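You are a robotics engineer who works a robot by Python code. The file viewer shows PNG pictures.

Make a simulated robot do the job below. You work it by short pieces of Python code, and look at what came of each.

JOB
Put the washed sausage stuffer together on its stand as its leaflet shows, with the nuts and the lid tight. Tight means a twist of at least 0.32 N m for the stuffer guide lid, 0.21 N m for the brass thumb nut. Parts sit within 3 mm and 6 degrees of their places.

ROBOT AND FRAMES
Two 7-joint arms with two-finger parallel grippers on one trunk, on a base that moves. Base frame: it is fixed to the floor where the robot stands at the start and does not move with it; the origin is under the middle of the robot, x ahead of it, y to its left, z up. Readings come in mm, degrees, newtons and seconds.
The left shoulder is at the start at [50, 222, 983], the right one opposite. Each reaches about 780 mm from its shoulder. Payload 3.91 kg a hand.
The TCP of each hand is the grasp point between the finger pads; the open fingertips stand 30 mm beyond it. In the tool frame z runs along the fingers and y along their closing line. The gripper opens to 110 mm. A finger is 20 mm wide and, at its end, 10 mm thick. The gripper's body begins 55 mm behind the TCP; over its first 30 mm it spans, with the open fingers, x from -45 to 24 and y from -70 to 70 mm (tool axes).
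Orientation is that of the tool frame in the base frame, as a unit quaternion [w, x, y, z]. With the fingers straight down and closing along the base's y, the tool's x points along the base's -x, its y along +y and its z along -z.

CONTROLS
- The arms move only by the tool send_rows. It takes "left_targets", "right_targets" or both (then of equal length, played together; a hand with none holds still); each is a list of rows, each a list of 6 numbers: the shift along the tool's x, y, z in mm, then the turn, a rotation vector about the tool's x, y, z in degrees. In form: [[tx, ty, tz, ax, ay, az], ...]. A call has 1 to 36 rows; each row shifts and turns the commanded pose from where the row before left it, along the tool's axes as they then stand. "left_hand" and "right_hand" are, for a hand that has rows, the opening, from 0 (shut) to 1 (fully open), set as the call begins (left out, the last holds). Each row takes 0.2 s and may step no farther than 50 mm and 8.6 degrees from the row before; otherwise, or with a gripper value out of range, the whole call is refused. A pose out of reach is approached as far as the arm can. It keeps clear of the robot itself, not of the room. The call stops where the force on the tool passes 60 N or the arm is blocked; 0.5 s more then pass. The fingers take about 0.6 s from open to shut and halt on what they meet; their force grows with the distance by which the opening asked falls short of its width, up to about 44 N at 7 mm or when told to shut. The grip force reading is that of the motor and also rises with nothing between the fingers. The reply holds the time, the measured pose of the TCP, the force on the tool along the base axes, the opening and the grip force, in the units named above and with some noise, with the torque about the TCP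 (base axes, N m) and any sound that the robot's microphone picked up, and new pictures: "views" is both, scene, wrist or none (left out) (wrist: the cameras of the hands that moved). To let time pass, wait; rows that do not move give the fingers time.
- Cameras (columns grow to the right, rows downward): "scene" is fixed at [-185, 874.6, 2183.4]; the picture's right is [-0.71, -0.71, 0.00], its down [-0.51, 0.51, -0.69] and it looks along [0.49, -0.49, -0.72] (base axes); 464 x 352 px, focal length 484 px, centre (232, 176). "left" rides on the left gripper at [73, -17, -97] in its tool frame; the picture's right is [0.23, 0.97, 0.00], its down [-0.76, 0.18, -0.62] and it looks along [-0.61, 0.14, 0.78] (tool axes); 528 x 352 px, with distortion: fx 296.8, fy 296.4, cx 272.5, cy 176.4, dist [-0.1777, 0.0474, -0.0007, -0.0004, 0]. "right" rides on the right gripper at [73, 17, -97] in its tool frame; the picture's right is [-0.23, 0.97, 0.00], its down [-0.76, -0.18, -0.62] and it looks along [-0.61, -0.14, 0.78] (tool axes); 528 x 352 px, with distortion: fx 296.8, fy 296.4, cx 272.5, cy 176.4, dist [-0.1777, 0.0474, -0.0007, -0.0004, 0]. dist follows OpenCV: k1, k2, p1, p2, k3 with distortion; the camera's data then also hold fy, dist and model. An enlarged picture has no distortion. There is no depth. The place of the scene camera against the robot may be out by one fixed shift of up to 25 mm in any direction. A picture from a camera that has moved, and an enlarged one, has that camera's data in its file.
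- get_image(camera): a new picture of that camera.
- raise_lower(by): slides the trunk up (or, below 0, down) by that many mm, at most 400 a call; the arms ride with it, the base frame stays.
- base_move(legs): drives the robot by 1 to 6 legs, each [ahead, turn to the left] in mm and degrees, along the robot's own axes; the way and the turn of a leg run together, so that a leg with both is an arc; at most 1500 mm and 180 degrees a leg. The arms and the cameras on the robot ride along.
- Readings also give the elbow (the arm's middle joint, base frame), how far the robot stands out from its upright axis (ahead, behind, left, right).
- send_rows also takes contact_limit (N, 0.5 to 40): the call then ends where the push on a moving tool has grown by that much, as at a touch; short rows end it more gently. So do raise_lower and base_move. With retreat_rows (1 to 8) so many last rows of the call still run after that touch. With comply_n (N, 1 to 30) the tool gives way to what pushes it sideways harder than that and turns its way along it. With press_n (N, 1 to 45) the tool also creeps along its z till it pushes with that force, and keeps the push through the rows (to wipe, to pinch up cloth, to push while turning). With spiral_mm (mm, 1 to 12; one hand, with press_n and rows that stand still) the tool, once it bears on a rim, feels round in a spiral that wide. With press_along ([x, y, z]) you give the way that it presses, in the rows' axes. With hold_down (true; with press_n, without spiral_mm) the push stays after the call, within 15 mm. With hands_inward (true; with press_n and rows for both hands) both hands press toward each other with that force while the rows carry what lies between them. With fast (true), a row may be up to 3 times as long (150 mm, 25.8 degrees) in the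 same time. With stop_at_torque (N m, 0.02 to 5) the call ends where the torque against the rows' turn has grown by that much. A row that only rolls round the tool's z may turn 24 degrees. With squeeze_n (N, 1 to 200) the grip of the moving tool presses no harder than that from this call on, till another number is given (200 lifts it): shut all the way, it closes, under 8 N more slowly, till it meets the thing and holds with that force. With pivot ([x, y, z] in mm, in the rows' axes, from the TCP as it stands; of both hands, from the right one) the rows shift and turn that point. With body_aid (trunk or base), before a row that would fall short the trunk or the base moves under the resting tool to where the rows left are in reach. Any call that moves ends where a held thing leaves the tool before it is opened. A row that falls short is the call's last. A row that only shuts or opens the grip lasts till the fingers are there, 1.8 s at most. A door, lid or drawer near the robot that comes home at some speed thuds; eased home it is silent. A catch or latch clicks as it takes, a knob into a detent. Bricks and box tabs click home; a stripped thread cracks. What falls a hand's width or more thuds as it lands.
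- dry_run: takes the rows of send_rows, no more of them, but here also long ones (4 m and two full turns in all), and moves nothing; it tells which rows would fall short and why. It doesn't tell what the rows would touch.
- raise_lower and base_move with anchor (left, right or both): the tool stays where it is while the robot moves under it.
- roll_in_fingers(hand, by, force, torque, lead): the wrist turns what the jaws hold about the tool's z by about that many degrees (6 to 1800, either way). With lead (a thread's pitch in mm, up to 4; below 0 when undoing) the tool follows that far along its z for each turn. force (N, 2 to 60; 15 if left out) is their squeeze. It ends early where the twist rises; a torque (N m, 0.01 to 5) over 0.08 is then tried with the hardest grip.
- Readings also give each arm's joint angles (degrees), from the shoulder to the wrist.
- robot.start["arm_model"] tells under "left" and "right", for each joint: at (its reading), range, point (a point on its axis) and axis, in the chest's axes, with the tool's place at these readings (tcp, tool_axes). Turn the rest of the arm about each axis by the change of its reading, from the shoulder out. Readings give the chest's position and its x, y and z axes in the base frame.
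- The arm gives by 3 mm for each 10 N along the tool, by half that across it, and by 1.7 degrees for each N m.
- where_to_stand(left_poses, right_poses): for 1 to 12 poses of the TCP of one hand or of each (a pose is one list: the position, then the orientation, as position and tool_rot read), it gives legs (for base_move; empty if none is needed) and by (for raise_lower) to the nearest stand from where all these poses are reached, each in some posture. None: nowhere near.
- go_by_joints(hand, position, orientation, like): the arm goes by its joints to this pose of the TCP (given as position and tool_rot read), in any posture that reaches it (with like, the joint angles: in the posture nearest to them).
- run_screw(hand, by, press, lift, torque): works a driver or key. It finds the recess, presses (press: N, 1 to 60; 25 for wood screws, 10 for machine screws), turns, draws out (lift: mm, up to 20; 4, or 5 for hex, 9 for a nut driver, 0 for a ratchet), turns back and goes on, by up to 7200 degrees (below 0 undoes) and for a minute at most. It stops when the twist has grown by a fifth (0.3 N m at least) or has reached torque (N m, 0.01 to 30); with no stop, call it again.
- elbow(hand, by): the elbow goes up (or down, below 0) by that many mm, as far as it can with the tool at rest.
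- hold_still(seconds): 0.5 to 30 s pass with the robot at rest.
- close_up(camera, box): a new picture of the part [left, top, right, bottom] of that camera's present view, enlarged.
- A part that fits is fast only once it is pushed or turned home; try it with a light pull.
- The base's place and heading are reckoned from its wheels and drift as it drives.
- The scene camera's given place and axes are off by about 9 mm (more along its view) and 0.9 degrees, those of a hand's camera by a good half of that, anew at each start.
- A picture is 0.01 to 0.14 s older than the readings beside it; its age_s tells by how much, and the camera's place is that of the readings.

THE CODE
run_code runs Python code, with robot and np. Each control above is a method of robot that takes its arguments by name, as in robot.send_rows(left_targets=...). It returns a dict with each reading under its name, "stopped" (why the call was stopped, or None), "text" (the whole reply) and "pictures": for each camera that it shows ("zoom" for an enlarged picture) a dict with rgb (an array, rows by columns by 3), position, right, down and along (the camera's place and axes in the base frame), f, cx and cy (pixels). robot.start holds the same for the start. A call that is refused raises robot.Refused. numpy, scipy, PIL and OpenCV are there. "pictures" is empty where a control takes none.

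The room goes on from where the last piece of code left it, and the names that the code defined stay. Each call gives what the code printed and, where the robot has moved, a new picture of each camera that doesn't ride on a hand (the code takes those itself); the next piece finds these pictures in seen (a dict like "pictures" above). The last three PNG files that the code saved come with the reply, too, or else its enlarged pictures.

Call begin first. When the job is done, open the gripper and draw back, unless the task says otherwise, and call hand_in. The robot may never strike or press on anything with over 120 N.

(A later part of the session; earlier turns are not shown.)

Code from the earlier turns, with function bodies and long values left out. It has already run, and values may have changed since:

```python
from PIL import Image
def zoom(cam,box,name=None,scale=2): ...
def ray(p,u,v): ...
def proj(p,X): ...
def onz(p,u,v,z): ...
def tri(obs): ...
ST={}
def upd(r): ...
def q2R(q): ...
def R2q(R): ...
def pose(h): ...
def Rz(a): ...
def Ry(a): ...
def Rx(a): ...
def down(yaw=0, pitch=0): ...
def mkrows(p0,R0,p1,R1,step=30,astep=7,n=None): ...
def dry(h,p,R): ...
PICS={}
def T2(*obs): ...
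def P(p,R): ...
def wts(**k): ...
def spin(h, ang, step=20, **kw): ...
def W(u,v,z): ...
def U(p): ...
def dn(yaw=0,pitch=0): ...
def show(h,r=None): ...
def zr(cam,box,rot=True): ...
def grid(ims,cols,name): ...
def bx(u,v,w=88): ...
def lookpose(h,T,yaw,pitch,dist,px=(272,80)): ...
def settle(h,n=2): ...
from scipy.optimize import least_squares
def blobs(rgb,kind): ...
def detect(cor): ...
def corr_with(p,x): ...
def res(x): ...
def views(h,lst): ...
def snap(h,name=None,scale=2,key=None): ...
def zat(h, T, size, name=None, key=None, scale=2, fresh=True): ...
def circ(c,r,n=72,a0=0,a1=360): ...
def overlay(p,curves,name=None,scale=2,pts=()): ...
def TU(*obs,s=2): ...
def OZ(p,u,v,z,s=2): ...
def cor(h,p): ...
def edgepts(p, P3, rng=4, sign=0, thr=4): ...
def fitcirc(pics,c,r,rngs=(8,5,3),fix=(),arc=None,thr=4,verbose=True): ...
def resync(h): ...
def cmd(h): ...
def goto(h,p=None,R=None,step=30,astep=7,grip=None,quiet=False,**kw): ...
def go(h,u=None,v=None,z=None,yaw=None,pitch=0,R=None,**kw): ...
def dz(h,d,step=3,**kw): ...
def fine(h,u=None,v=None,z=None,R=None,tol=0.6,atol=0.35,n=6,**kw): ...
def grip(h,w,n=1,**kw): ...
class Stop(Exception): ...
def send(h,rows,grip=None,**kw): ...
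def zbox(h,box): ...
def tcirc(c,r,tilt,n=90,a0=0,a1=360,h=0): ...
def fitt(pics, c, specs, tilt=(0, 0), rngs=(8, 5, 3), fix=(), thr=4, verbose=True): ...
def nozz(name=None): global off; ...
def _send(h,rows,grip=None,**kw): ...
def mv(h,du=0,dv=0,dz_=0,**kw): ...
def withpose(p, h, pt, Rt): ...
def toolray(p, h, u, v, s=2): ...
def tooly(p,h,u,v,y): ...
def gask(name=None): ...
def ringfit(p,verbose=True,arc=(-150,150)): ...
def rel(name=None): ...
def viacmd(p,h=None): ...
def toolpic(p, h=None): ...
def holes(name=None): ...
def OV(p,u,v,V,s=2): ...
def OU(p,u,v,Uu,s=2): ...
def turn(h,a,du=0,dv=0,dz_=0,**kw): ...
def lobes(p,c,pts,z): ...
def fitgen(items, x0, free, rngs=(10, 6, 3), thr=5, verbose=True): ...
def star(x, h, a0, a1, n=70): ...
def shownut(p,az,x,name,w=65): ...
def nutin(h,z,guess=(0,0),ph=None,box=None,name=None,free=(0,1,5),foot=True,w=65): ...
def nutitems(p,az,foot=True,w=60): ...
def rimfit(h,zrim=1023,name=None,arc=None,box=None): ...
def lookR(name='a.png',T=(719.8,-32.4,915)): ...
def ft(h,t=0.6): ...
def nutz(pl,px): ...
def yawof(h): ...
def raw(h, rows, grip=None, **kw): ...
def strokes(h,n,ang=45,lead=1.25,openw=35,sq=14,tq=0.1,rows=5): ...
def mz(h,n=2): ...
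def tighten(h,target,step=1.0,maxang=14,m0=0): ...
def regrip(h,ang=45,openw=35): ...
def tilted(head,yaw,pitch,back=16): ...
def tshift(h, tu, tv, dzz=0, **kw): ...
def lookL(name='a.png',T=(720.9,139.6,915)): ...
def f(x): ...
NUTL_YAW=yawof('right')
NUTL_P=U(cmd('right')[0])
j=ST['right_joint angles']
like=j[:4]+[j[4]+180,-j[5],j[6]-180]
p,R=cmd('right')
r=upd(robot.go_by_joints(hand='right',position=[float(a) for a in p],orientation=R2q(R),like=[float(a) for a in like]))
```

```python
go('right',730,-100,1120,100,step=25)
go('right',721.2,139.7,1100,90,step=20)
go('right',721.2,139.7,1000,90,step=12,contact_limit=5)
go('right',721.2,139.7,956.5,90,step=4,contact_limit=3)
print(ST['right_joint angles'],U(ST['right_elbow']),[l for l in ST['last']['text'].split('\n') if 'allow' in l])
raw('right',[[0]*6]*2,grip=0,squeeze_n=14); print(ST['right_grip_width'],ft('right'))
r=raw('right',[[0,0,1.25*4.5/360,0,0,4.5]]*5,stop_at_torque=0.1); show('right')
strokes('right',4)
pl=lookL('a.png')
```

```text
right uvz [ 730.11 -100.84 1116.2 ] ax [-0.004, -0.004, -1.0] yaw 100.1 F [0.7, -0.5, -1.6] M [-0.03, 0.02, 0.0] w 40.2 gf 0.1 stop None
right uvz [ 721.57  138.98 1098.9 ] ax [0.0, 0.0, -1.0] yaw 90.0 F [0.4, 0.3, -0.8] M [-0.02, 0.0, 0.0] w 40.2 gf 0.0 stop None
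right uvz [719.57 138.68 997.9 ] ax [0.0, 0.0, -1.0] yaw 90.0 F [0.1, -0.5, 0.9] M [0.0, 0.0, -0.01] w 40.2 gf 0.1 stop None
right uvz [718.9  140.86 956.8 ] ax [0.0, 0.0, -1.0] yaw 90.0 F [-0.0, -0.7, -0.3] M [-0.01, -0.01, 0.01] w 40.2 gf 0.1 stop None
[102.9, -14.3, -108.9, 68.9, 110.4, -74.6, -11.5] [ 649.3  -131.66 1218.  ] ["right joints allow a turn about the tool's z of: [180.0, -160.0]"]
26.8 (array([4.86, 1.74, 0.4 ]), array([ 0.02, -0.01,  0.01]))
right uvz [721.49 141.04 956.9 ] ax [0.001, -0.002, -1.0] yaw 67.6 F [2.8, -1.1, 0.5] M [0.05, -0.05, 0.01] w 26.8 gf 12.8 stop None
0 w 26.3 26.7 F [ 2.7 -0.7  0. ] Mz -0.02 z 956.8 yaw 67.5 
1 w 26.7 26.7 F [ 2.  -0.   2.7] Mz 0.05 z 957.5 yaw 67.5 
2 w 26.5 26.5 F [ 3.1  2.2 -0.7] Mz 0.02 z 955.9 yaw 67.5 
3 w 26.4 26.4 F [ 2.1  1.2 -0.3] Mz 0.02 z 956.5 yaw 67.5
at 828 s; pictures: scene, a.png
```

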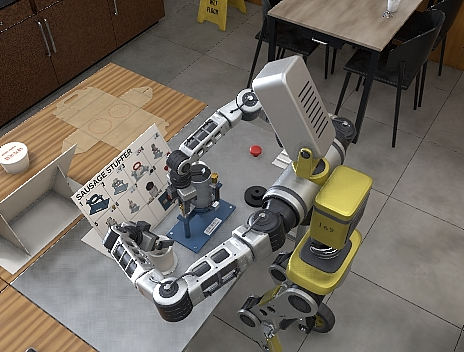

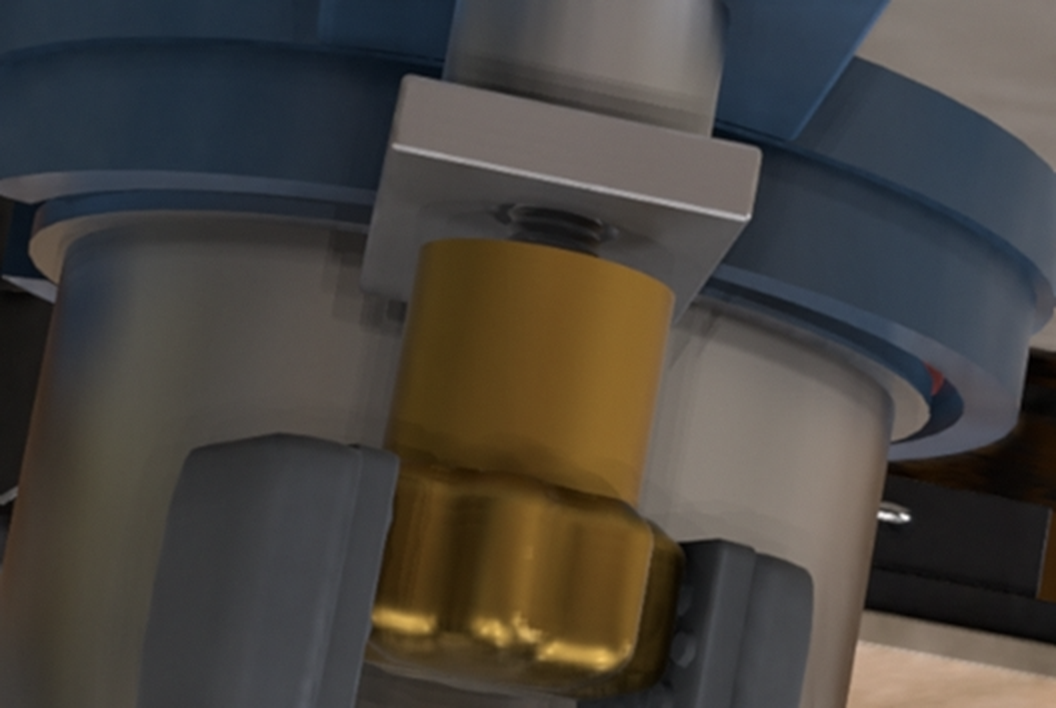

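```python
def lower_open(h,d,openw=35):
    raw(h,[[0]*6],grip=openw/110); raw(h,[[0,0,d,0,0,0]])
lower_open('right',0.8)
ok=strokes('right',11)
if ok:
    lower_open('right',1.0); ok=strokes('right',12)
pl=lookL('a.png')
```

```text
0 w 26.5 26.5 F [1.6 2.3 0.4] Mz 0.02 z 955.2 yaw 67.5 
1 w 26.4 26.4 F [0.8 3.2 0.3] Mz 0.02 z 956.5 yaw 67.5 
2 w 26.4 26.4 F [ 1.6  1.2 -0.6] Mz 0.02 z 957.6 yaw 67.5 
3 w 26.5 26.5 F [ 0.4 -0.2  3.3] Mz -0.02 z 957.1 yaw 67.5 
4 w 26.5 26.5 F [2.6 1.1 0.5] Mz 0.03 z 955.2 yaw 67.5 
5 w 26.6 26.6 F [2.4 1.8 0.2] Mz 0.00 z 954.9 yaw 67.5 
6 w 26.7 26.5 F [-0.2  0.2  0.6] Mz 0.03 z 955.6 yaw 67.5 
7 w 26.3 26.3 F [-0.2  0.6  0.7] Mz 0.00 z 956.0 yaw 67.5 
8 w 26.3 26.3 F [ 1.5  0.2 -0.4] Mz 0.04 z 957.6 yaw 67.5 
9 w 26.7 26.7 F [3.1 1.3 0.3] Mz 0.00 z 955.5 yaw 67.5 
10 w 26.6 26.6 F [ 1.1 -0.2  0.7] Mz -0.03 z 955.9 yaw 67.5 
0 w 26.5 26.5 F [ 1.6  2.7 -0.9] Mz -0.01 z 954.5 yaw 67.5 
1 w 26.5 26.5 F [2.6 1.4 0.8] Mz 0.06 z 955.6 yaw 67.5 
2 w 26.6 26.6 F [ 2.   0.5 -0.2] Mz 0.04 z 954.8 yaw 67.5 
3 w 26.5 26.5 F [ 0.5 -2.1  0.2] Mz 0.04 z 954.5 yaw 67.5 
4 w 26.8 26.5 F [ 1.1 -0.3 -0.5] Mz 0.05 z 955.1 yaw 67.5 
5 w 26.4 26.4 F [-0.4  1.   0.4] Mz 0.00 z 955.1 yaw 67.5 
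6 w 26.5 26.5 F [-0.   0.3  0. ] Mz 0.05 z 955.0 yaw 67.5 
7 w 26.1 26.1 F [-2.6 -1.7  0. ] Mz 0.03 z 954.7 yaw 67.5 
8 w 26.3 26.3 F [1.3 2.3 0. ] Mz 0.01 z 954.9 yaw 67.5 
9 w 26.6 26.6 F [ 1.   2.  -0.7] Mz 0.05 z 954.7 yaw 67.5 
10 w 26.6 26.6 F [ 0.4 -0.7  0.5] Mz 0.05 z 953.3 yaw 67.5 
11 w 26.7 26.7 F [ 0.2 -0.1  0.4] Mz 0.04 z 954.3 yaw 67.5
at 928 s; pictures: scene, a.png
```

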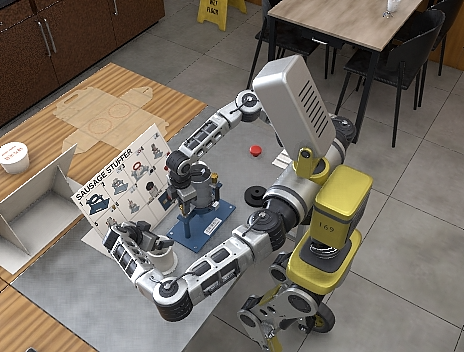

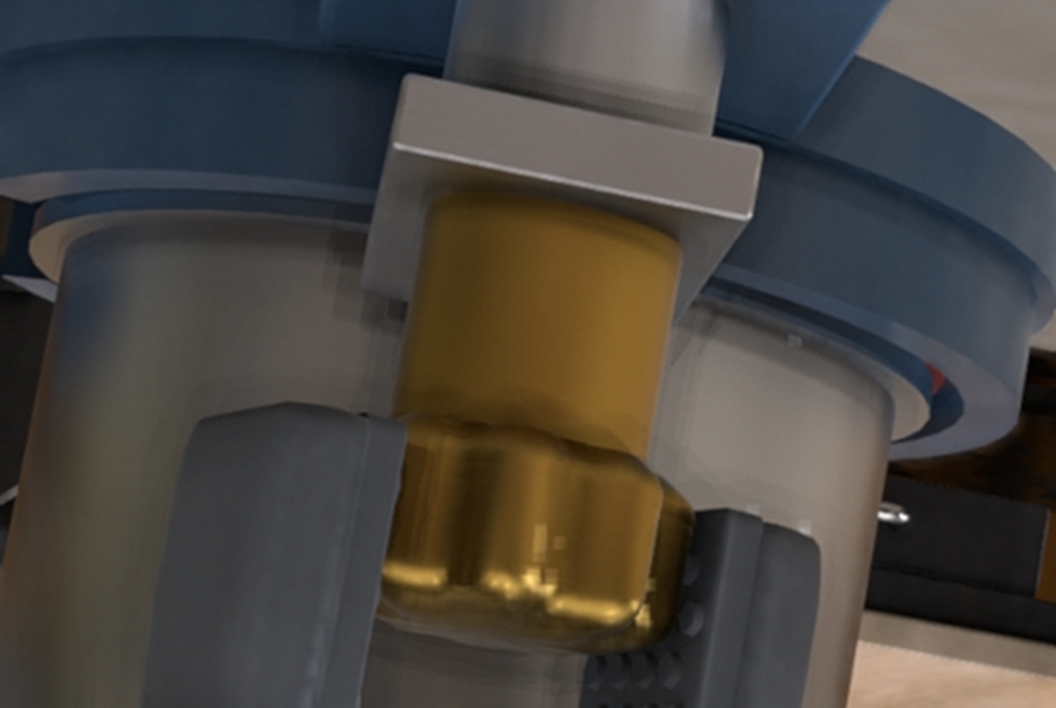

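```python
ok=strokes('right',8,rows=15,tq=0.09)
show('right')
def tight_loop(h,ycenter,target,step=4,half=27,openw=35,ang=45,maxtot=150):
    tot=0; raw(h,[[0]*6]*2,grip=0,squeeze_n=200); hist=[]
    while tot<maxtot:
        rel=(yawof(h)-ycenter+180)%360-180
        if rel-step<-half: regrip(h,ang,openw)
        r=raw(h,[[0,0,0,0,0,step/2]]*2); tot+=step
        m=mz(h); hist.append(m); print('turned',tot,'yaw %.1f'%yawof(h),'Mz %.3f'%m,'w',ST[h+'_grip_width'],U(ST[h+'_ft_force']).round(1))
        if r['stopped'] or m>=target+0.04 or (len(hist)>1 and np.mean(hist[-2:])>=target): break
if not ok: tight_loop('right',90,0.295)
pl=lookL('a.png')
```

```text
0 w 26.7 26.7 F [-0.1  0.   0. ] Mz 0.03 z 953.3 yaw 67.5 
1 w 26.5 26.5 F [-0.3  0.7  0.4] Mz -0.01 z 954.1 yaw 67.5 
2 w 26.6 26.6 F [ 0.6 -0.6 -2.1] Mz -0.02 z 954.7 yaw 67.5 
3 w 26.7 26.7 F [ 0.2 -0.9  1.5] Mz -0.02 z 955.8 yaw 73.7 stopped in row 14 (right hand): the torque grew by the amount asked; the commanded pose is now the measured one
right uvz [721.11 140.71 955.8 ] ax [0.0, 0.0, -1.0] yaw 73.7 F [0.2, -0.9, 1.5] M [0.01, -0.04, -0.02] w 26.7 gf 11.1 stop stopped in row 14 (right hand): the torque grew by the amount asked; the commanded pose is now the measured one
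turned 4 yaw 69.7 Mz 0.100 w 25.8 [-0.1  0.   2.9]
turned 8 yaw 65.7 Mz 0.090 w 25.8 [ 0.2 -0.7  0.3]
regrip: free Mz -0.020 w 26.3 yaw 110.7
turned 12 yaw 106.7 Mz 0.115 w 26.3 [0.2 0.7 0. ]
turned 16 yaw 102.7 Mz 0.150 w 26.3 [-1.9 -2.4 -0.1]
turned 20 yaw 98.7 Mz 0.160 w 26.3 [-2.  -1.9 -0.2]
turned 24 yaw 94.7 Mz 0.150 w 26.3 [-1.1 -2.   0.4]
turned 28 yaw 90.7 Mz 0.155 w 26.3 [-0.5 -0.4  0.1]
turned 32 yaw 86.7 Mz 0.150 w 26.3 [-1.8 -2.1  0. ]
turned 36 yaw 82.7 Mz 0.150 w 26.3 [-0.8 -0.3 -3.4]
turned 40 yaw 78.7 Mz 0.200 w 26.3 [-1.9  0.6 -2.9]
turned 44 yaw 74.7 Mz 0.270 w 26.3 [-1.  -0.6 -3.3]
turned 48 yaw 70.7 Mz 0.265 w 26.3 [-1.1  0.  -3.3]
turned 52 yaw 66.7 Mz 0.260 w 26.3 [-2.9 -2.7 -3.6]
regrip: free Mz -0.010 w 26.0 yaw 111.7
turned 56 yaw 107.7 Mz 0.290 w 26.0 [ 0.5  0.1 -1.5]
turned 60 yaw 103.7 Mz 0.290 w 26.0 [-2.9 -2.3 -1.1]
turned 64 yaw 99.7 Mz 0.315 w 26.0 [-2.2 -2.3  1.2]
at 990 s; pictures: scene, a.png
```

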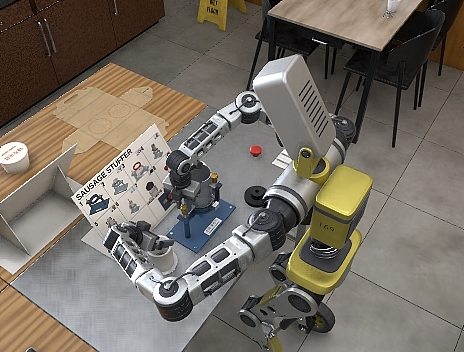

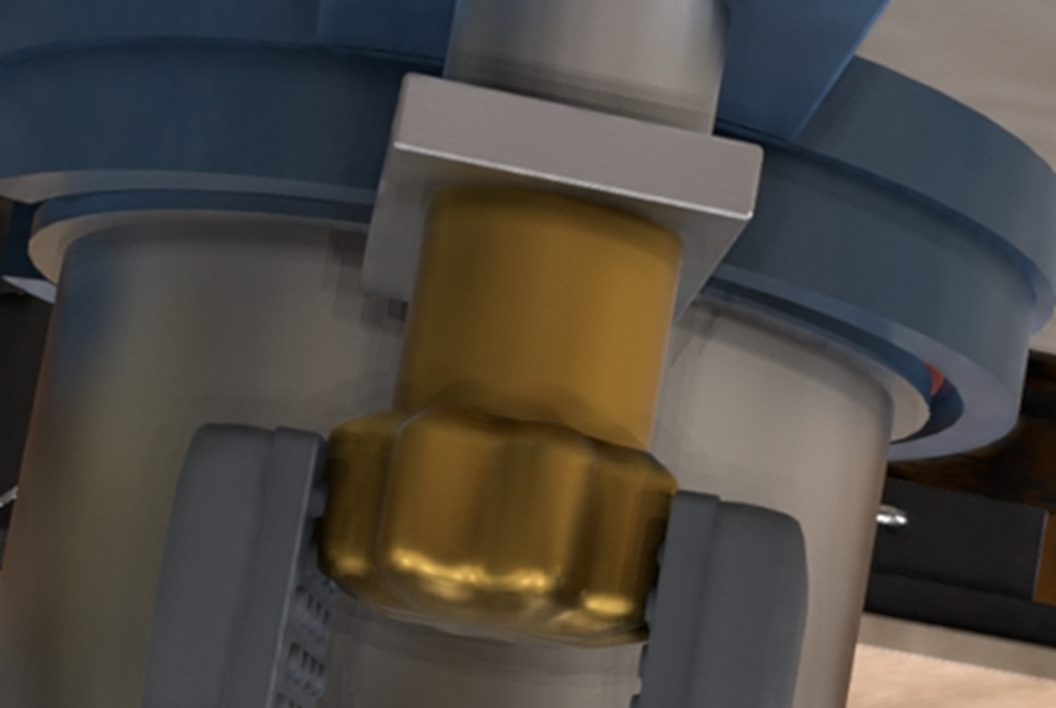

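```python
raw('right',[[0]*6],grip=40/110.); resync('right')
go('right',721.1,140,1000,step=6,contact_limit=5)
go('right',721,140,1100,90,step=15)
go('right',720,50,1100,10,step=20)
go('right',719.9,-32.2,1100,-76.5,step=20)
go('right',719.9,-32.2,1000,step=12,contact_limit=5)
go('right',719.9,-32.2,955,step=4,contact_limit=3)
print(ST['right_joint angles'])
raw('right',[[0]*6]*2,grip=0,squeeze_n=200); print(ST['right_grip_width'],ft('right'))
for i in range(3):
    raw('right',[[0,0,0,0,0,0.75]]*2); m=mz('right'); print('yaw %.1f Mz %.3f'%(yawof('right'),m),ST['right_grip_width'])
    if m>0.27: break
```

```text
right uvz [ 720.49  140.64 1000.1 ] ax [-0.004, -0.001, -1.0] yaw 99.2 F [-0.7, -0.1, 0.1] M [0.02, 0.04, -0.01] w 39.9 gf 0.0 stop None
right uvz [ 718.49  140.85 1099.3 ] ax [0.006, -0.001, -1.0] yaw 90.5 F [-0.2, 0.2, -0.4] M [0.0, 0.0, -0.02] w 39.9 gf 0.0 stop None
right uvz [ 719.92   48.91 1101.2 ] ax [0.0, 0.004, -1.0] yaw 10.1 F [-0.4, -0.3, -0.4] M [0.03, 0.0, -0.02] w 39.9 gf 0.2 stop None
right uvz [ 718.83  -32.08 1102.  ] ax [-0.001, 0.001, -1.0] yaw -76.4 F [-0.3, 0.3, 0.4] M [0.01, -0.01, 0.0] w 39.9 gf 0.0 stop None
right uvz [719.92 -33.22 999.2 ] ax [-0.003, 0.003, -1.0] yaw -76.2 F [0.1, 0.4, 0.1] M [-0.02, 0.01, -0.03] w 39.9 gf 0.1 stop None
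right uvz [718.82 -31.15 955.8 ] ax [-0.004, 0.004, -1.0] yaw -76.2 F [0.8, 0.5, -0.4] M [0.02, 0.01, -0.01] w 39.9 gf 0.1 stop None
[122.0, 8.1, -131.8, 101.8, 121.2, -52.6, 147.1]
26.2 (array([2.38, 1.14, 0.4 ]), array([ 0.01, -0.09,  0.11]))
yaw -78.0 Mz 0.330 26.2
at 1010 s; pictures: scene
```

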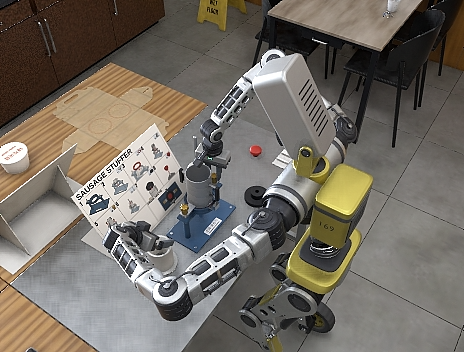

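```python
raw('right',[[0]*6],grip=40/110.); resync('right')
go('right',719.9,-32.4,1005,step=6,contact_limit=5)
go('right',725,-60,1080,-70,step=15)
go('right',840,-150,1060,0,step=20)
go('right',884.7,-143.2,995,0,step=12,grip=34/110); settle('right')
p=zat('right',(884.7,-143.2,900),130); pc=viacmd(p)
x=fitgen([(pc,lambda x:circ(x[:3],5.5,40))],[884.7,-143.2,949.1],[0,1],rngs=(8,4,2))
y=fitgen([(pc,lambda x:circ(x[:3],39.5,90,-100,100))],[884.7,-143.2,779.4],[0,1],rngs=(6,3))
overlay(pc,[circ(x[:3],5.5,40),circ(y[:3],39.5)],'a.png')
```

```text
right uvz [ 719.44  -32.1  1004.9 ] ax [-0.0, 0.003, -1.0] yaw -78.1 F [0.5, 0.1, 0.3] M [-0.02, -0.03, -0.01] w 40.0 gf 0.2 stop None
right uvz [ 725.11  -58.72 1081.1 ] ax [0.001, 0.002, -1.0] yaw -70.0 F [0.7, 0.2, -0.1] M [-0.02, 0.01, 0.04] w 40.0 gf 0.0 stop None
right uvz [ 839.05 -151.48 1060.7 ] ax [-0.0, -0.002, -1.0] yaw 0.3 F [0.4, -0.1, 0.4] M [0.0, 0.0, 0.02] w 40.0 gf 0.0 stop None
right uvz [ 884.28 -144.79  995.1 ] ax [-0.002, -0.004, -1.0] yaw 0.3 F [-0.2, 0.6, -0.1] M [-0.01, 0.02, -0.02] w 34.1 gf 0.0 stop None
fit [ 886.66 -142.05  949.1 ] n 25 med 0.59
fit [ 888.08 -142.2   779.4 ] n 77 med 0.12
at 1020 s; pictures: scene, a.png
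```

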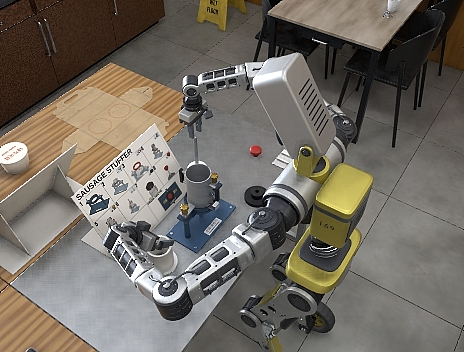

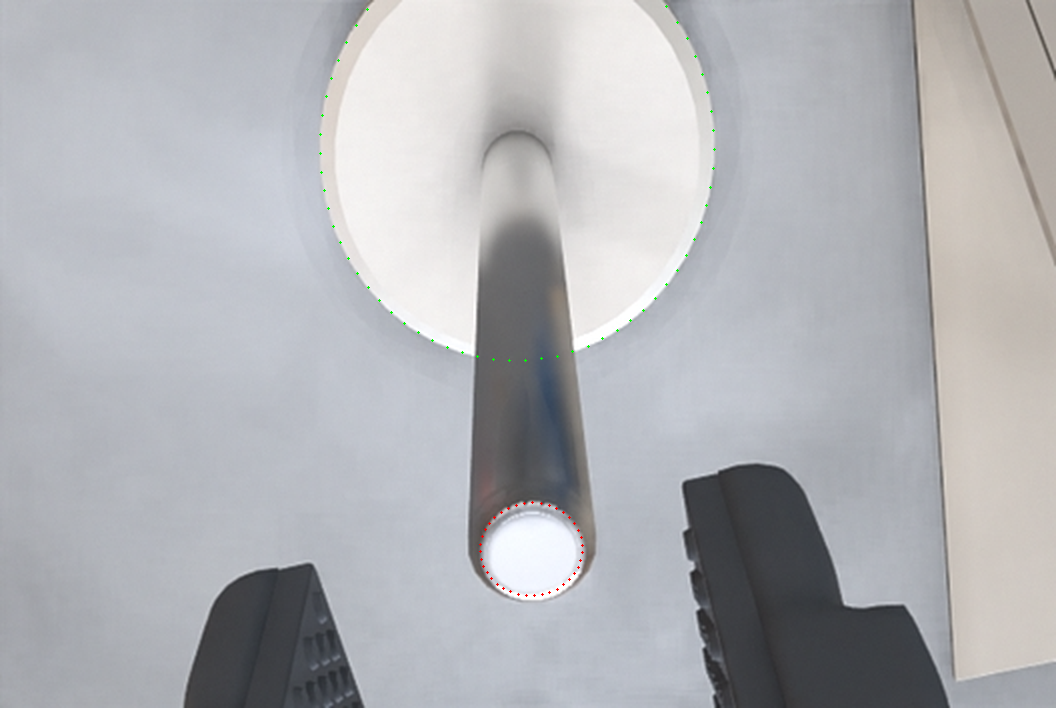

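```python
mv('right',1.8,1.0,-63,step=6,contact_limit=3)
PB=[170,10,390,157]
def pist(name=None,z=-152.6):
    p=toolpic(zbox('right',PB))
    y=fitgen([(p,lambda x:circ(x[:3],39.5,40,35,100)),(p,lambda x:circ(x[:3],39.5,40,-100,-35))],[0,0,z],[0,1],rngs=(10,6,3))
    if name: overlay(p,[circ(y[:3],39.5)],name)
    return y,p
pist()
grip('right',0,n=4,squeeze_n=200)
dz('right',8,step=2)
y,p=pist('a.png')
```

```text
right uvz [ 887.31 -143.48  932.3 ] ax [-0.0, -0.002, -1.0] yaw 0.3 F [-0.0, 0.4, -0.3] M [0.03, 0.0, 0.01] w 34.1 gf 0.1 stop None
fit [  -0.46    0.05 -152.6 ] n 80 med 0.22
right uvz [ 887.33 -143.39  932.3 ] ax [-0.0, -0.002, -1.0] yaw -0.2 F [-0.4, 0.2, -0.1] M [0.03, 0.0, 0.05] w 13.5 gf 44.5 stop None
right uvz [ 885.95 -144.12  940.4 ] ax [-0.0, -0.004, -1.0] yaw -0.2 F [-0.9, -0.7, -2.5] M [0.01, -0.01, 0.03] w 13.5 gf 44.0 stop None
fit [  -0.44   -0.23 -152.6 ] n 79 med 0.23
at 1025 s; pictures: scene, a.png
```

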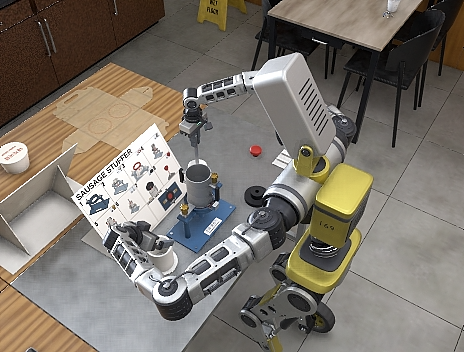

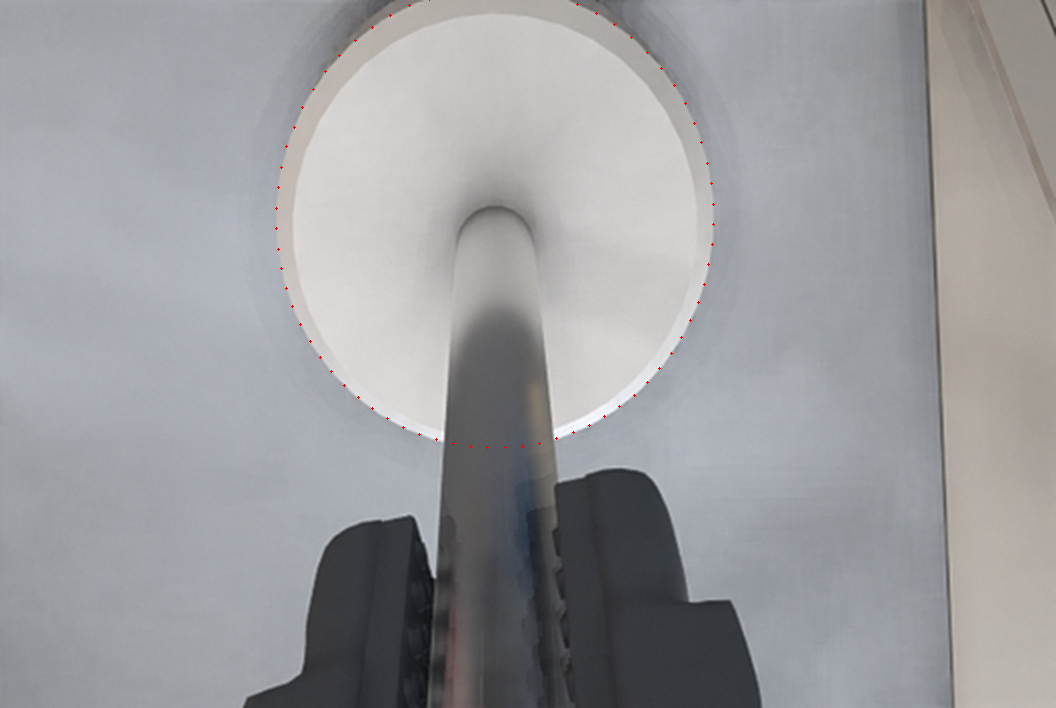

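```python
go('right',850,-150,1060,step=10)
go('left',730,290,1075,-90,45)
r=upd(robot.raise_lower(by=55,anchor='both')); print(r['stopped'],r['chest position'],r['trunk travel left (down, up)']); resync('left'); resync('right')
go('right',800,-140,1215,0,step=12)
go('right',720.3,54.0,1215,0,step=12)
go('right',720.5,54.0,1203,0,step=3,contact_limit=3); settle('right')
y,p=pist()
x=fitgen([(p,lambda x:circ(x[:3],43.5,90,-170,170))],[0,0,1023.5-1203],[0,1],rngs=(8,4,2))
overlay(p,[circ(y[:3],39.5),circ(x[:3],43.5),circ(x[:3],41.4)],'a.png')
pl=zat('left',(720.3,54,1030),130,'b.png')
```

```text
right uvz [ 850.01 -150.4  1060.  ] ax [-0.0, -0.004, -1.0] yaw -0.2 F [-0.5, 0.8, -1.8] M [0.05, -0.03, -0.01] w 13.5 gf 44.0 stop None
left uvz [ 729.42  292.93 1074.9 ] ax [0.004, -0.704, -0.711] yaw -89.4 F [0.1, -0.8, 0.9] M [-0.02, -0.01, 0.0] w 109.4 gf 0.0 stop None
None [310.2, 63.9, 1220.2] [-462.0, 20.0]
right uvz [ 800.15 -138.66 1216.6 ] ax [-0.0, -0.004, -1.0] yaw -0.2 F [0.5, 0.4, -1.6] M [0.0, 0.0, 0.0] w 13.5 gf 43.8 stop None
right uvz [ 719.88   54.13 1215.4 ] ax [-0.0, -0.004, -1.0] yaw -0.2 F [-0.5, 0.1, -2.4] M [0.0, -0.04, 0.01] w 13.5 gf 43.3 stop None
right uvz [ 721.36   52.9  1205.1 ] ax [-0.0, -0.004, -1.0] yaw -0.2 F [-0.4, 1.2, -2.1] M [-0.02, 0.01, -0.01] w 13.5 gf 43.7 stop None
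fit [  -0.33   -0.4  -152.6 ] n 80 med 0.21
fit [   3.73   -0.84 -179.5 ] n 28 med 0.72
at 1040 s; pictures: scene, a.png, b.png
```

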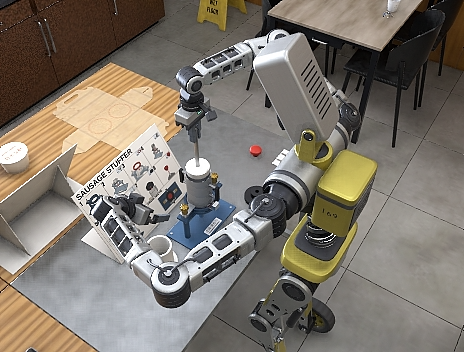

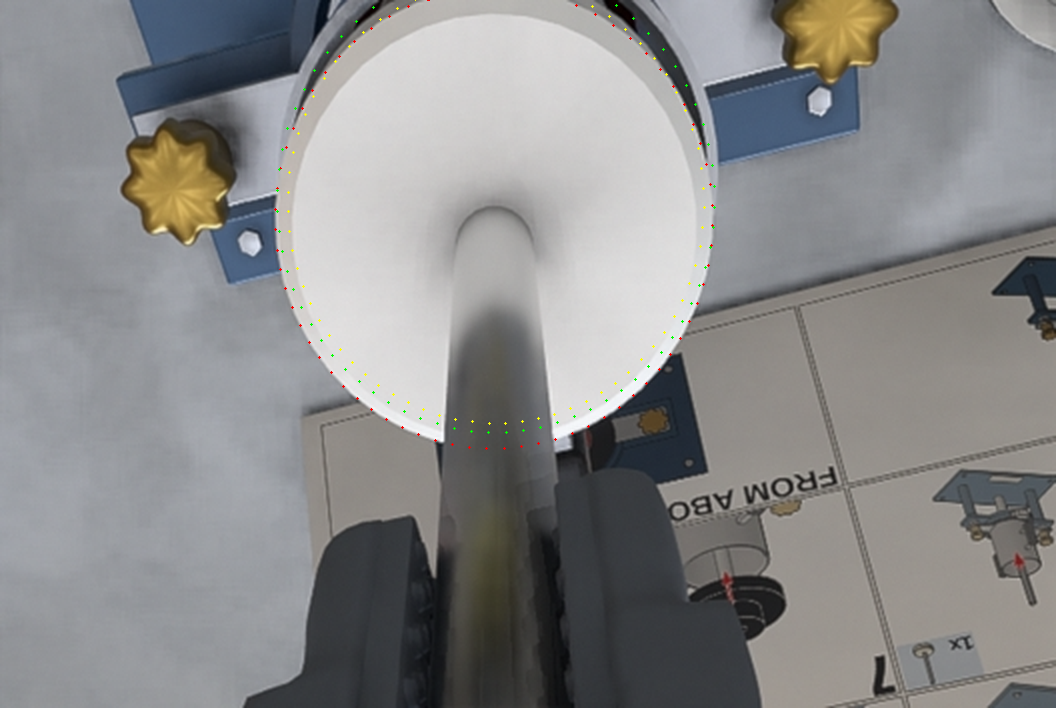

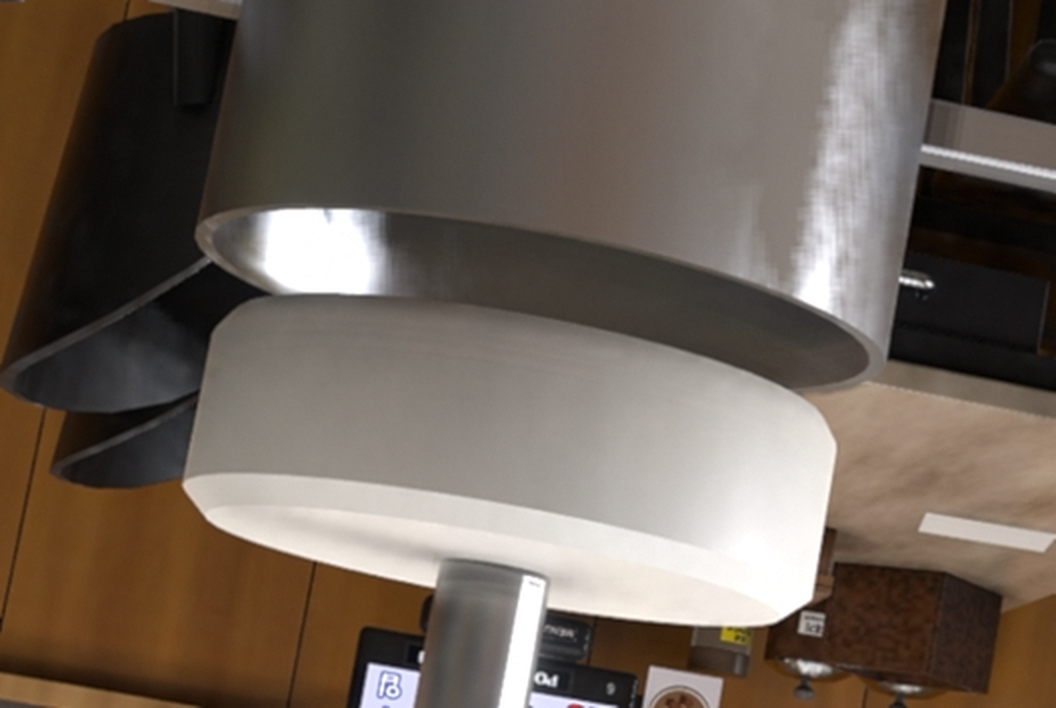

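```python
a=(OV(pl,197,235,54)+OV(pl,886,362,54))/2; b=(OV(pl,183,485,54)+OV(pl,812,600,54))/2; print(a,b)
def rimpts(p,pts,z,r): 
    s_=least_squares(lambda x:[np.linalg.norm(OZ(p,u,v,z)[:2]-x)-r for u,v in pts],[0,0]); return s_.x
print('rim in hand',rimpts(p,[(279,160),(296,75),(340,3),(660,3),(704,90),(718,170)],-180.5,43.5))
mv('right',float(np.clip(a[0]-b[0],-1.5,1.5)),0.5,0)
r=dz('right',-30,step=1.5,contact_limit=4)
pl=zat('left',(720.3,54,1030),130,'b.png')
```

```text
[ 719.95   54.   1021.95] [ 719.84   54.   1053.36]
rim in hand [-1.29  0.83]
right uvz [ 721.46   52.88 1205.1 ] ax [-0.0, -0.004, -1.0] yaw -0.2 F [-0.2, 0.5, -2.0] M [-0.06, 0.01, 0.02] w 13.5 gf 44.0 stop None
right uvz [ 721.1    54.08 1175.  ] ax [-0.0, -0.004, -1.0] yaw -0.2 F [0.2, -0.2, -3.2] M [0.04, -0.03, -0.03] w 13.5 gf 44.4 stop None
at 1045 s; pictures: scene, b.png
```

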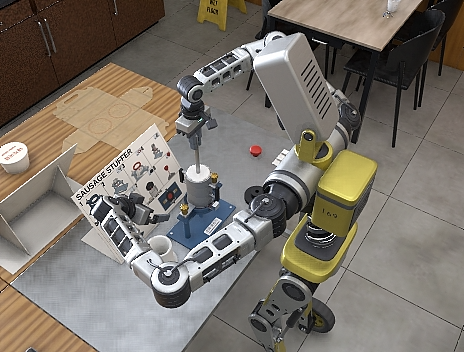

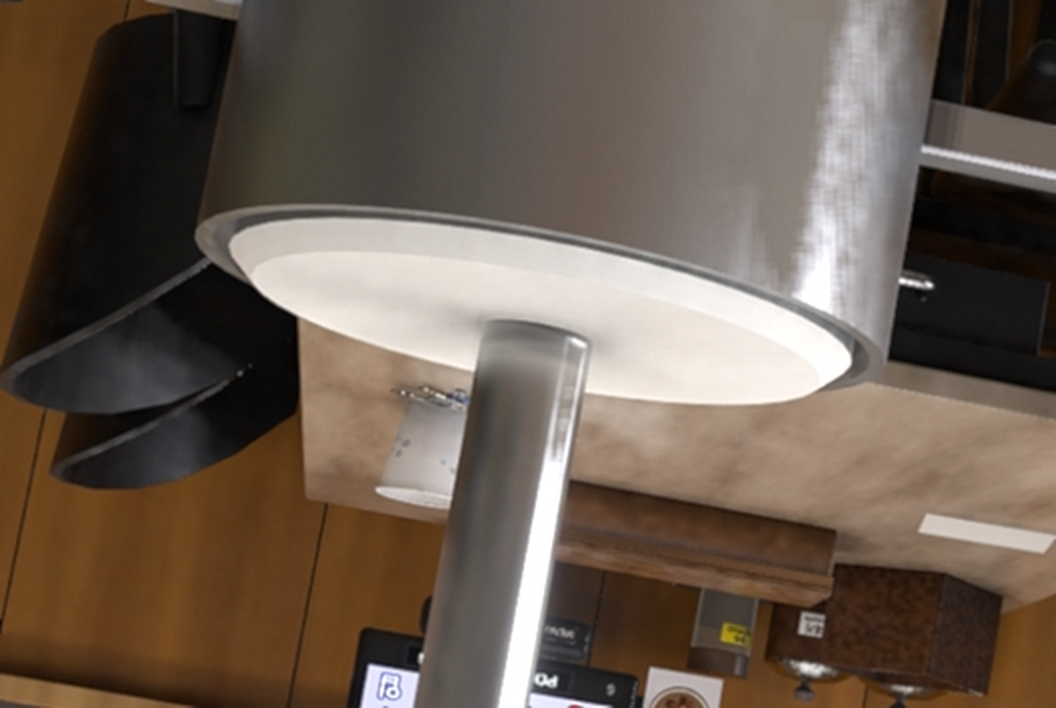

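```python
r=go('right',z=1074,step=4,contact_limit=4)
if not r['stopped']: r=dz('right',-16,step=0.8,contact_limit=4)
print(ft('right'))
pl=zat('left',(720.3,54,1045),130,'b.png')
p=toolpic(zbox('right',[120,0,440,213]))
x=fitgen([(p,lambda x:circ(x[:3],43.4,60,40,200)),(p,lambda x:circ(x[:3],43.4,60,-160,-50))],[0,0,1022.5-U(pose('right')[0])[2]],[0,1,2],rngs=(5,3,2))
overlay(p,[circ(x[:3],43.4)],'a.png')
```

```text
right uvz [ 721.69   52.53 1076.1 ] ax [-0.0, -0.002, -1.0] yaw -0.2 F [-0.9, 0.2, -3.2] M [0.11, 0.04, -0.04] w 13.5 gf 43.9 stop None
right uvz [ 721.9    53.51 1066.7 ] ax [-0.0, -0.002, -1.0] yaw -0.2 F [-0.5, 1.1, -2.6] M [0.08, 0.02, 0.01] w 13.5 gf 43.8 stop stopped in row 16 (right hand): the force on the tool changed by as much as was asked; the commanded pose now lies on the row's line, as far along as the tool got
(array([-0.07,  0.63, -2.5 ]), array([ 0.04, -0.02,  0.01]))
fit [ -0.15  -0.67 -46.11] n 79 med 0.22
at 1054 s; pictures: scene, b.png, a.png
```

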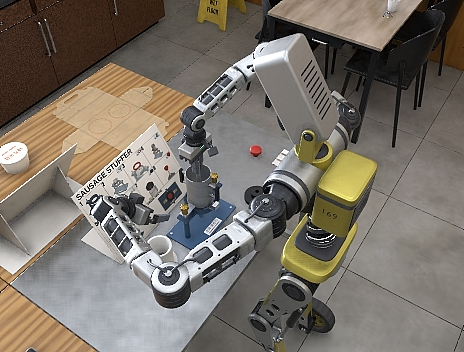

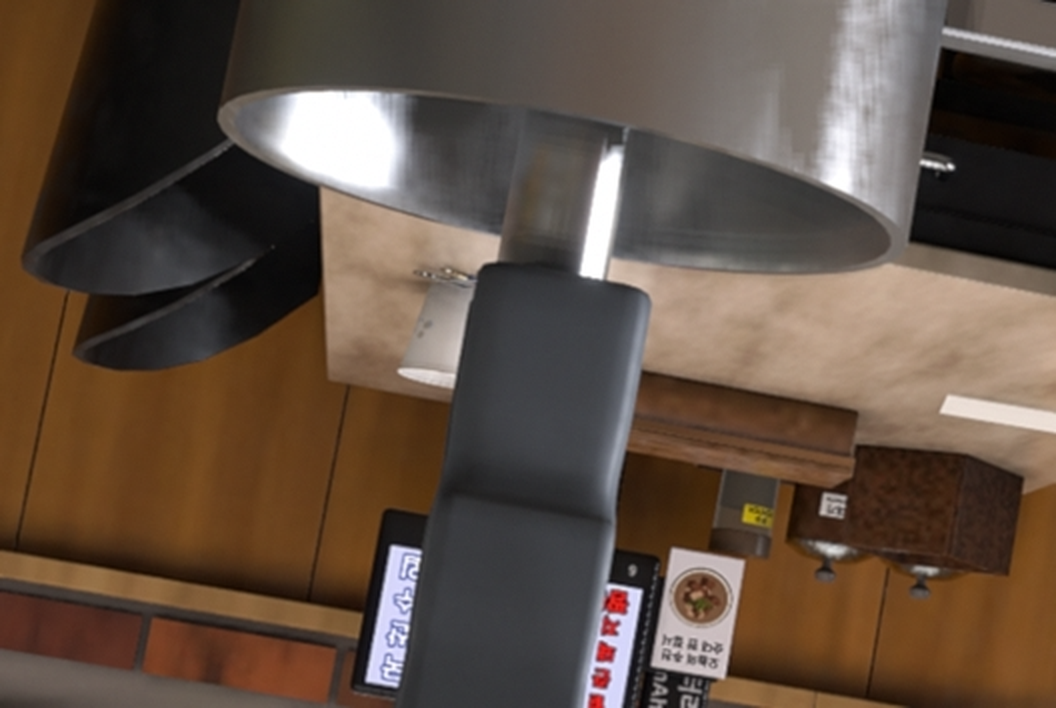

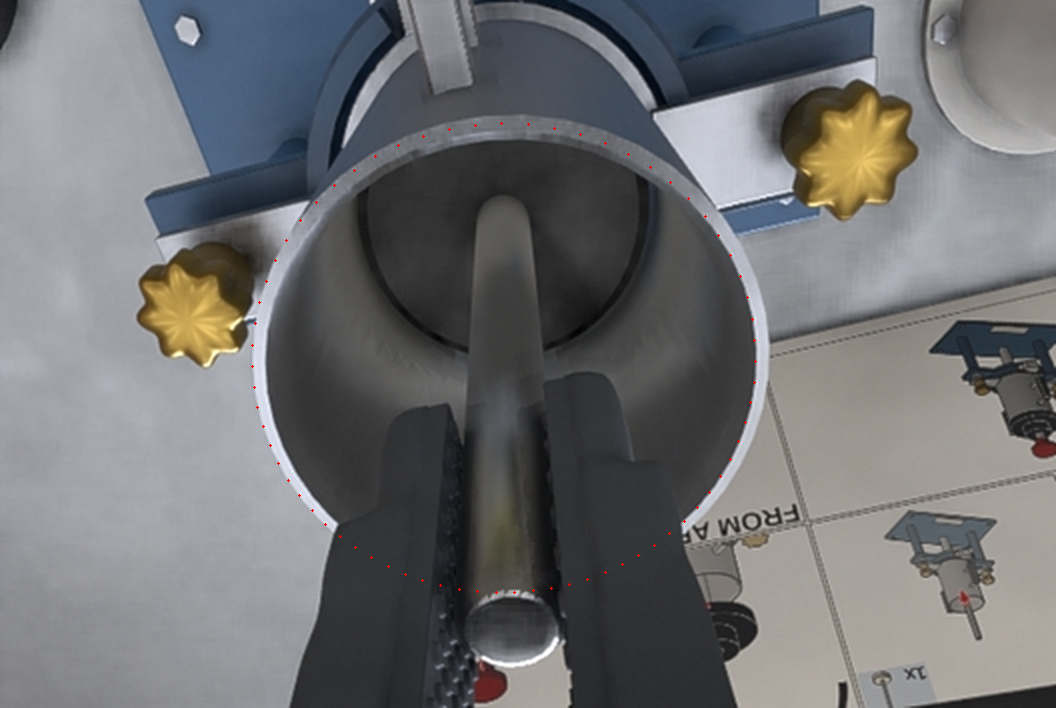

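```python
dz('right',-0.8,step=0.4)
grip('right',36,n=3); resync('right')
go('right',z=1135,step=8)
go('right',700,56,1140,0,grip=1); settle('right')
pr1=zat('right',(720.3,54,1050),130,'c.png')
pl=zat('left',(720.3,54,1053),130)
go('right',650,-140,1140,0,step=25)
LC=(604,-150,780)
for key,yaw,pitch,dist,n in (('l1',0,0,270,'a.png'),('l2',-85,0,270,'b.png'),('l3',90,15,280,None)):
    p,R=lookpose('right',LC,yaw,pitch,dist,(272,105)); print(U(p)); assert p[2]>900
    if yaw==90: go('right',610,-190,980,0)
    goto('right',p+[0,0,50],R); goto('right',p,R); settle('right')
    zat('right',LC,170,n,key=key)
```

```text
right uvz [ 721.92   53.6  1066.7 ] ax [-0.0, -0.002, -1.0] yaw -0.2 F [0.7, -0.6, -0.8] M [0.04, 0.01, 0.03] w 13.5 gf 44.2 stop None
right uvz [ 721.55   54.29 1065.8 ] ax [-0.002, -0.002, -1.0] yaw -0.2 F [0.6, 0.1, -0.3] M [0.03, 0.03, 0.0] w 36.3 gf 0.1 stop None
right uvz [ 721.55   53.78 1135.3 ] ax [-0.0, -0.002, -1.0] yaw -0.2 F [0.4, -0.4, -0.3] M [0.01, -0.01, -0.01] w 36.3 gf 0.0 stop None
right uvz [ 700.01   55.32 1141.1 ] ax [0.006, 0.001, -1.0] yaw 0.4 F [-0.8, -0.3, -0.3] M [0.01, 0.02, -0.01] w 110.0 gf 0.0 stop None
right uvz [ 648.32 -142.69 1137.9 ] ax [0.004, 0.004, -1.0] yaw 0.5 F [-0.5, -0.3, -0.1] M [-0.02, 0.0, 0.0] w 110.0 gf 0.1 stop None
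[ 565.59 -140.23  927.48]
right uvz [ 564.8 -142.   976.9] ax [0.002, 0.002, -1.0] yaw 0.5 F [0.0, -0.4, -0.3] M [0.02, 0.02, 0.01] w 110.0 gf 0.0 stop None
right uvz [ 566.46 -140.41  927.  ] ax [0.004, 0.002, -1.0] yaw 0.5 F [-0.3, -0.3, 0.1] M [0.01, -0.01, 0.0] w 110.0 gf 0.1 stop None
[ 610.39 -110.88  927.48]
right uvz [ 610.26 -109.71  979.8 ] ax [0.004, 0.004, -1.0] yaw -84.8 F [-0.2, 0.7, 0.0] M [0.02, -0.02, -0.04] w 110.0 gf 0.1 stop None
right uvz [ 610.86 -110.76  929.7 ] ax [0.004, 0.001, -1.0] yaw -84.7 F [0.0, -0.3, 0.0] M [0.02, -0.01, -0.01] w 110.0 gf 0.1 stop None
[ 593.23 -231.6   920.19]
right uvz [ 611.49 -190.37  979.9 ] ax [0.003, 0.01, -1.0] yaw 0.3 F [0.0, -0.4, -1.0] M [-0.01, -0.02, 0.01] w 110.0 gf 0.1 stop None
right uvz [ 596.03 -232.09  969.6 ] ax [-0.001, 0.261, -0.965] yaw 90.3 F [0.5, -0.1, 0.5] M [0.03, 0.04, -0.02] w 110.0 gf 0.1 stop None
right uvz [ 594.55 -231.37  919.3 ] ax [-0.004, 0.261, -0.965] yaw 90.5 F [0.1, -0.7, -0.1] M [-0.05, -0.01, 0.01] w 110.0 gf 0.1 stop None
at 1077 s; pictures: scene, c.png, a.png, b.png
```

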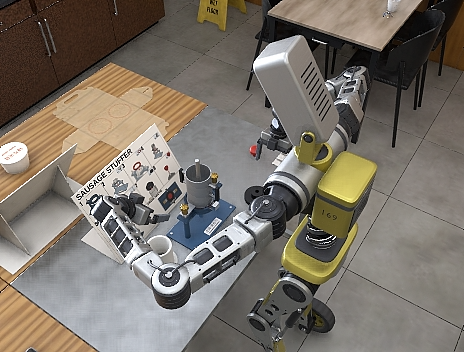

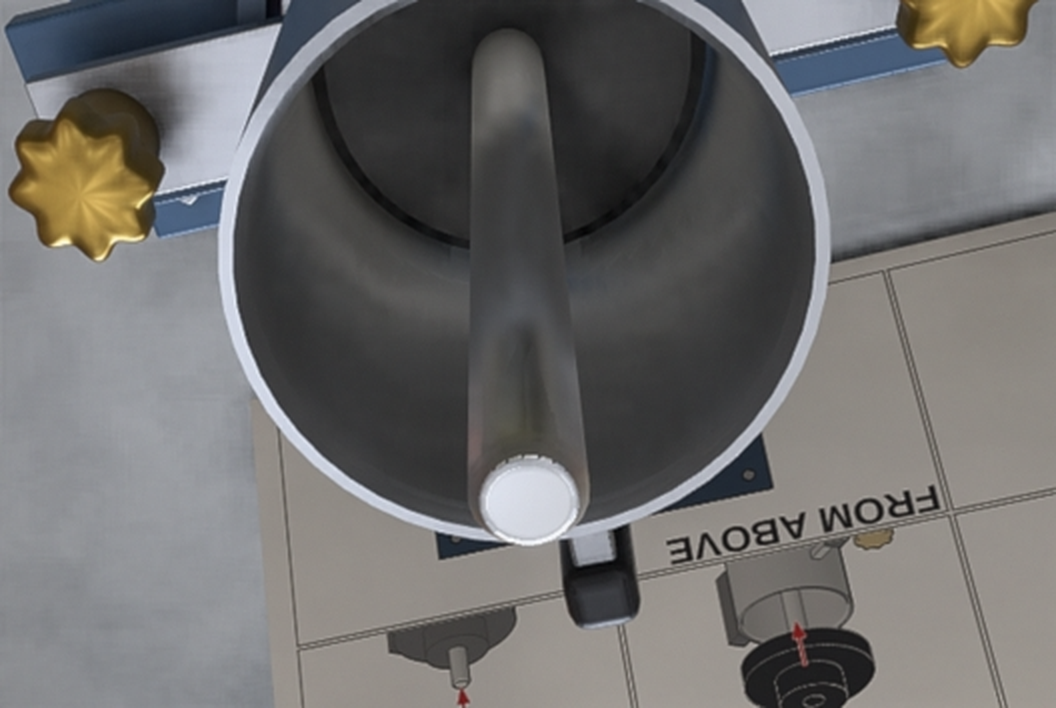

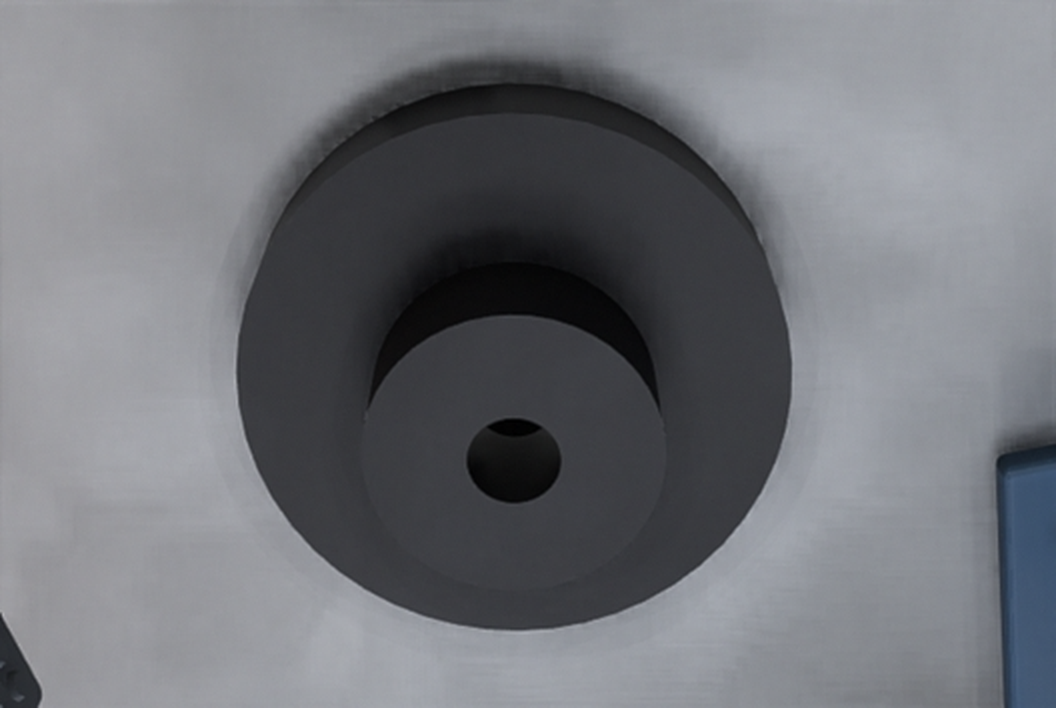

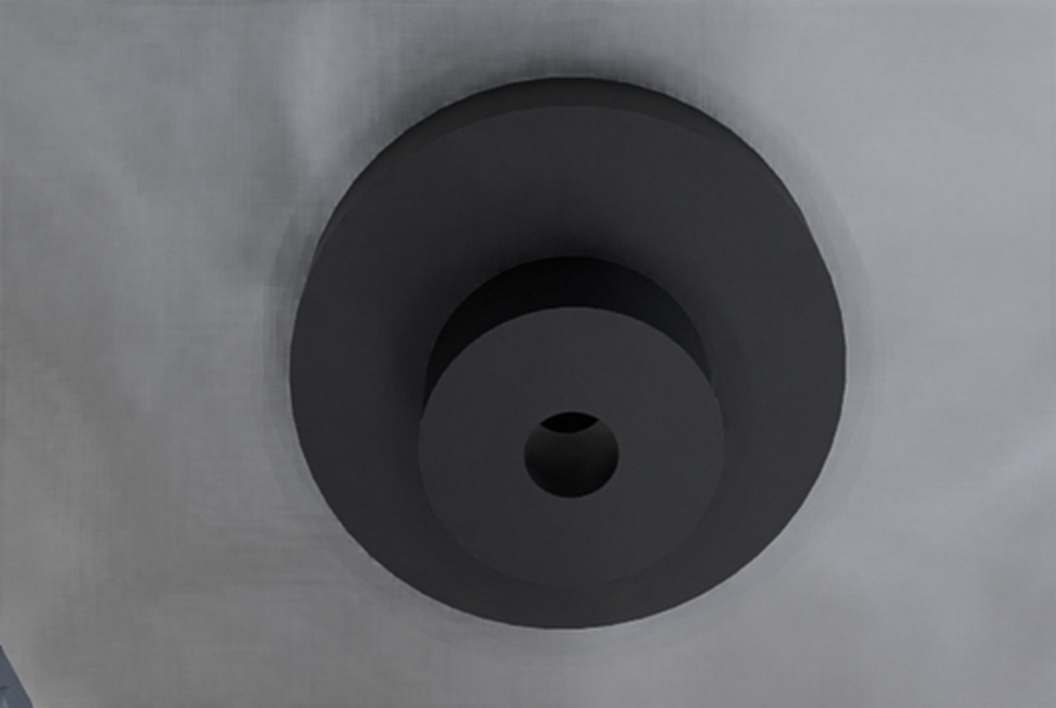

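```python
l1,l2,l3=PICS['l1'],PICS['l2'],PICS['l3']
c0,e=TU((l1,514,460),(l2,571,455)); print(c0,e)
lh=fitcirc([l1,l2,l3],c0,7.7,rngs=(6,3,2))
lb=fitcirc([l1,l2,l3],lh,25,rngs=(5,3),arc=[(120,240),(35,155),(210,330)],fix='uvz')
ld=fitcirc([l1,l2,l3],(lh[0],lh[1],777),49,rngs=(8,5,3),arc=[(-90,90),(-175,5),(0,180)],fix='uv')
lf=fitcirc([l1,l2,l3],(lh[0],lh[1],760),ld[3],rngs=(8,5,3),arc=[(130,230),(45,145),(220,320)],fix='uvr')
grid([overlay(p,[circ(c[:3],c[3]) for c in (lh,lb,ld,lf)]) for p in (l3,)],1,'a.png')
rt=fitgen([(pr1,lambda x:circ(x[:3],5.6,40))],[720.3,54,1083],[0,1],rngs=(8,4,2))
print('rod top',OZ(pr1,529,501,1083),'rim',rimpts(pr1,[(218,258),(260,90),(280,433),(400,516),(640,522),(780,400),(831,250),(790,90)],1023,43.5))
Image.fromarray(pl['rgb']).save('b.png')
```

```text
[ 609.32 -154.61  800.74] [1.0, 1.0]
circle [ 610.5  -154.42  797.15    7.76] n 185 med 0.19
circle [ 610.5  -154.42  797.15   25.18] n 175 med 0.27
circle [ 610.5  -154.42  774.88   48.84] n 198 med 0.23
circle [ 610.5  -154.42  758.31   48.84] n 194 med 0.3
fit [ 719.85   53.53 1083.  ] n 33 med 0.3
rod top [ 719.66   53.6  1083.  ] rim [719.62  54.24]
at 1077 s; pictures: a.png, b.png
```

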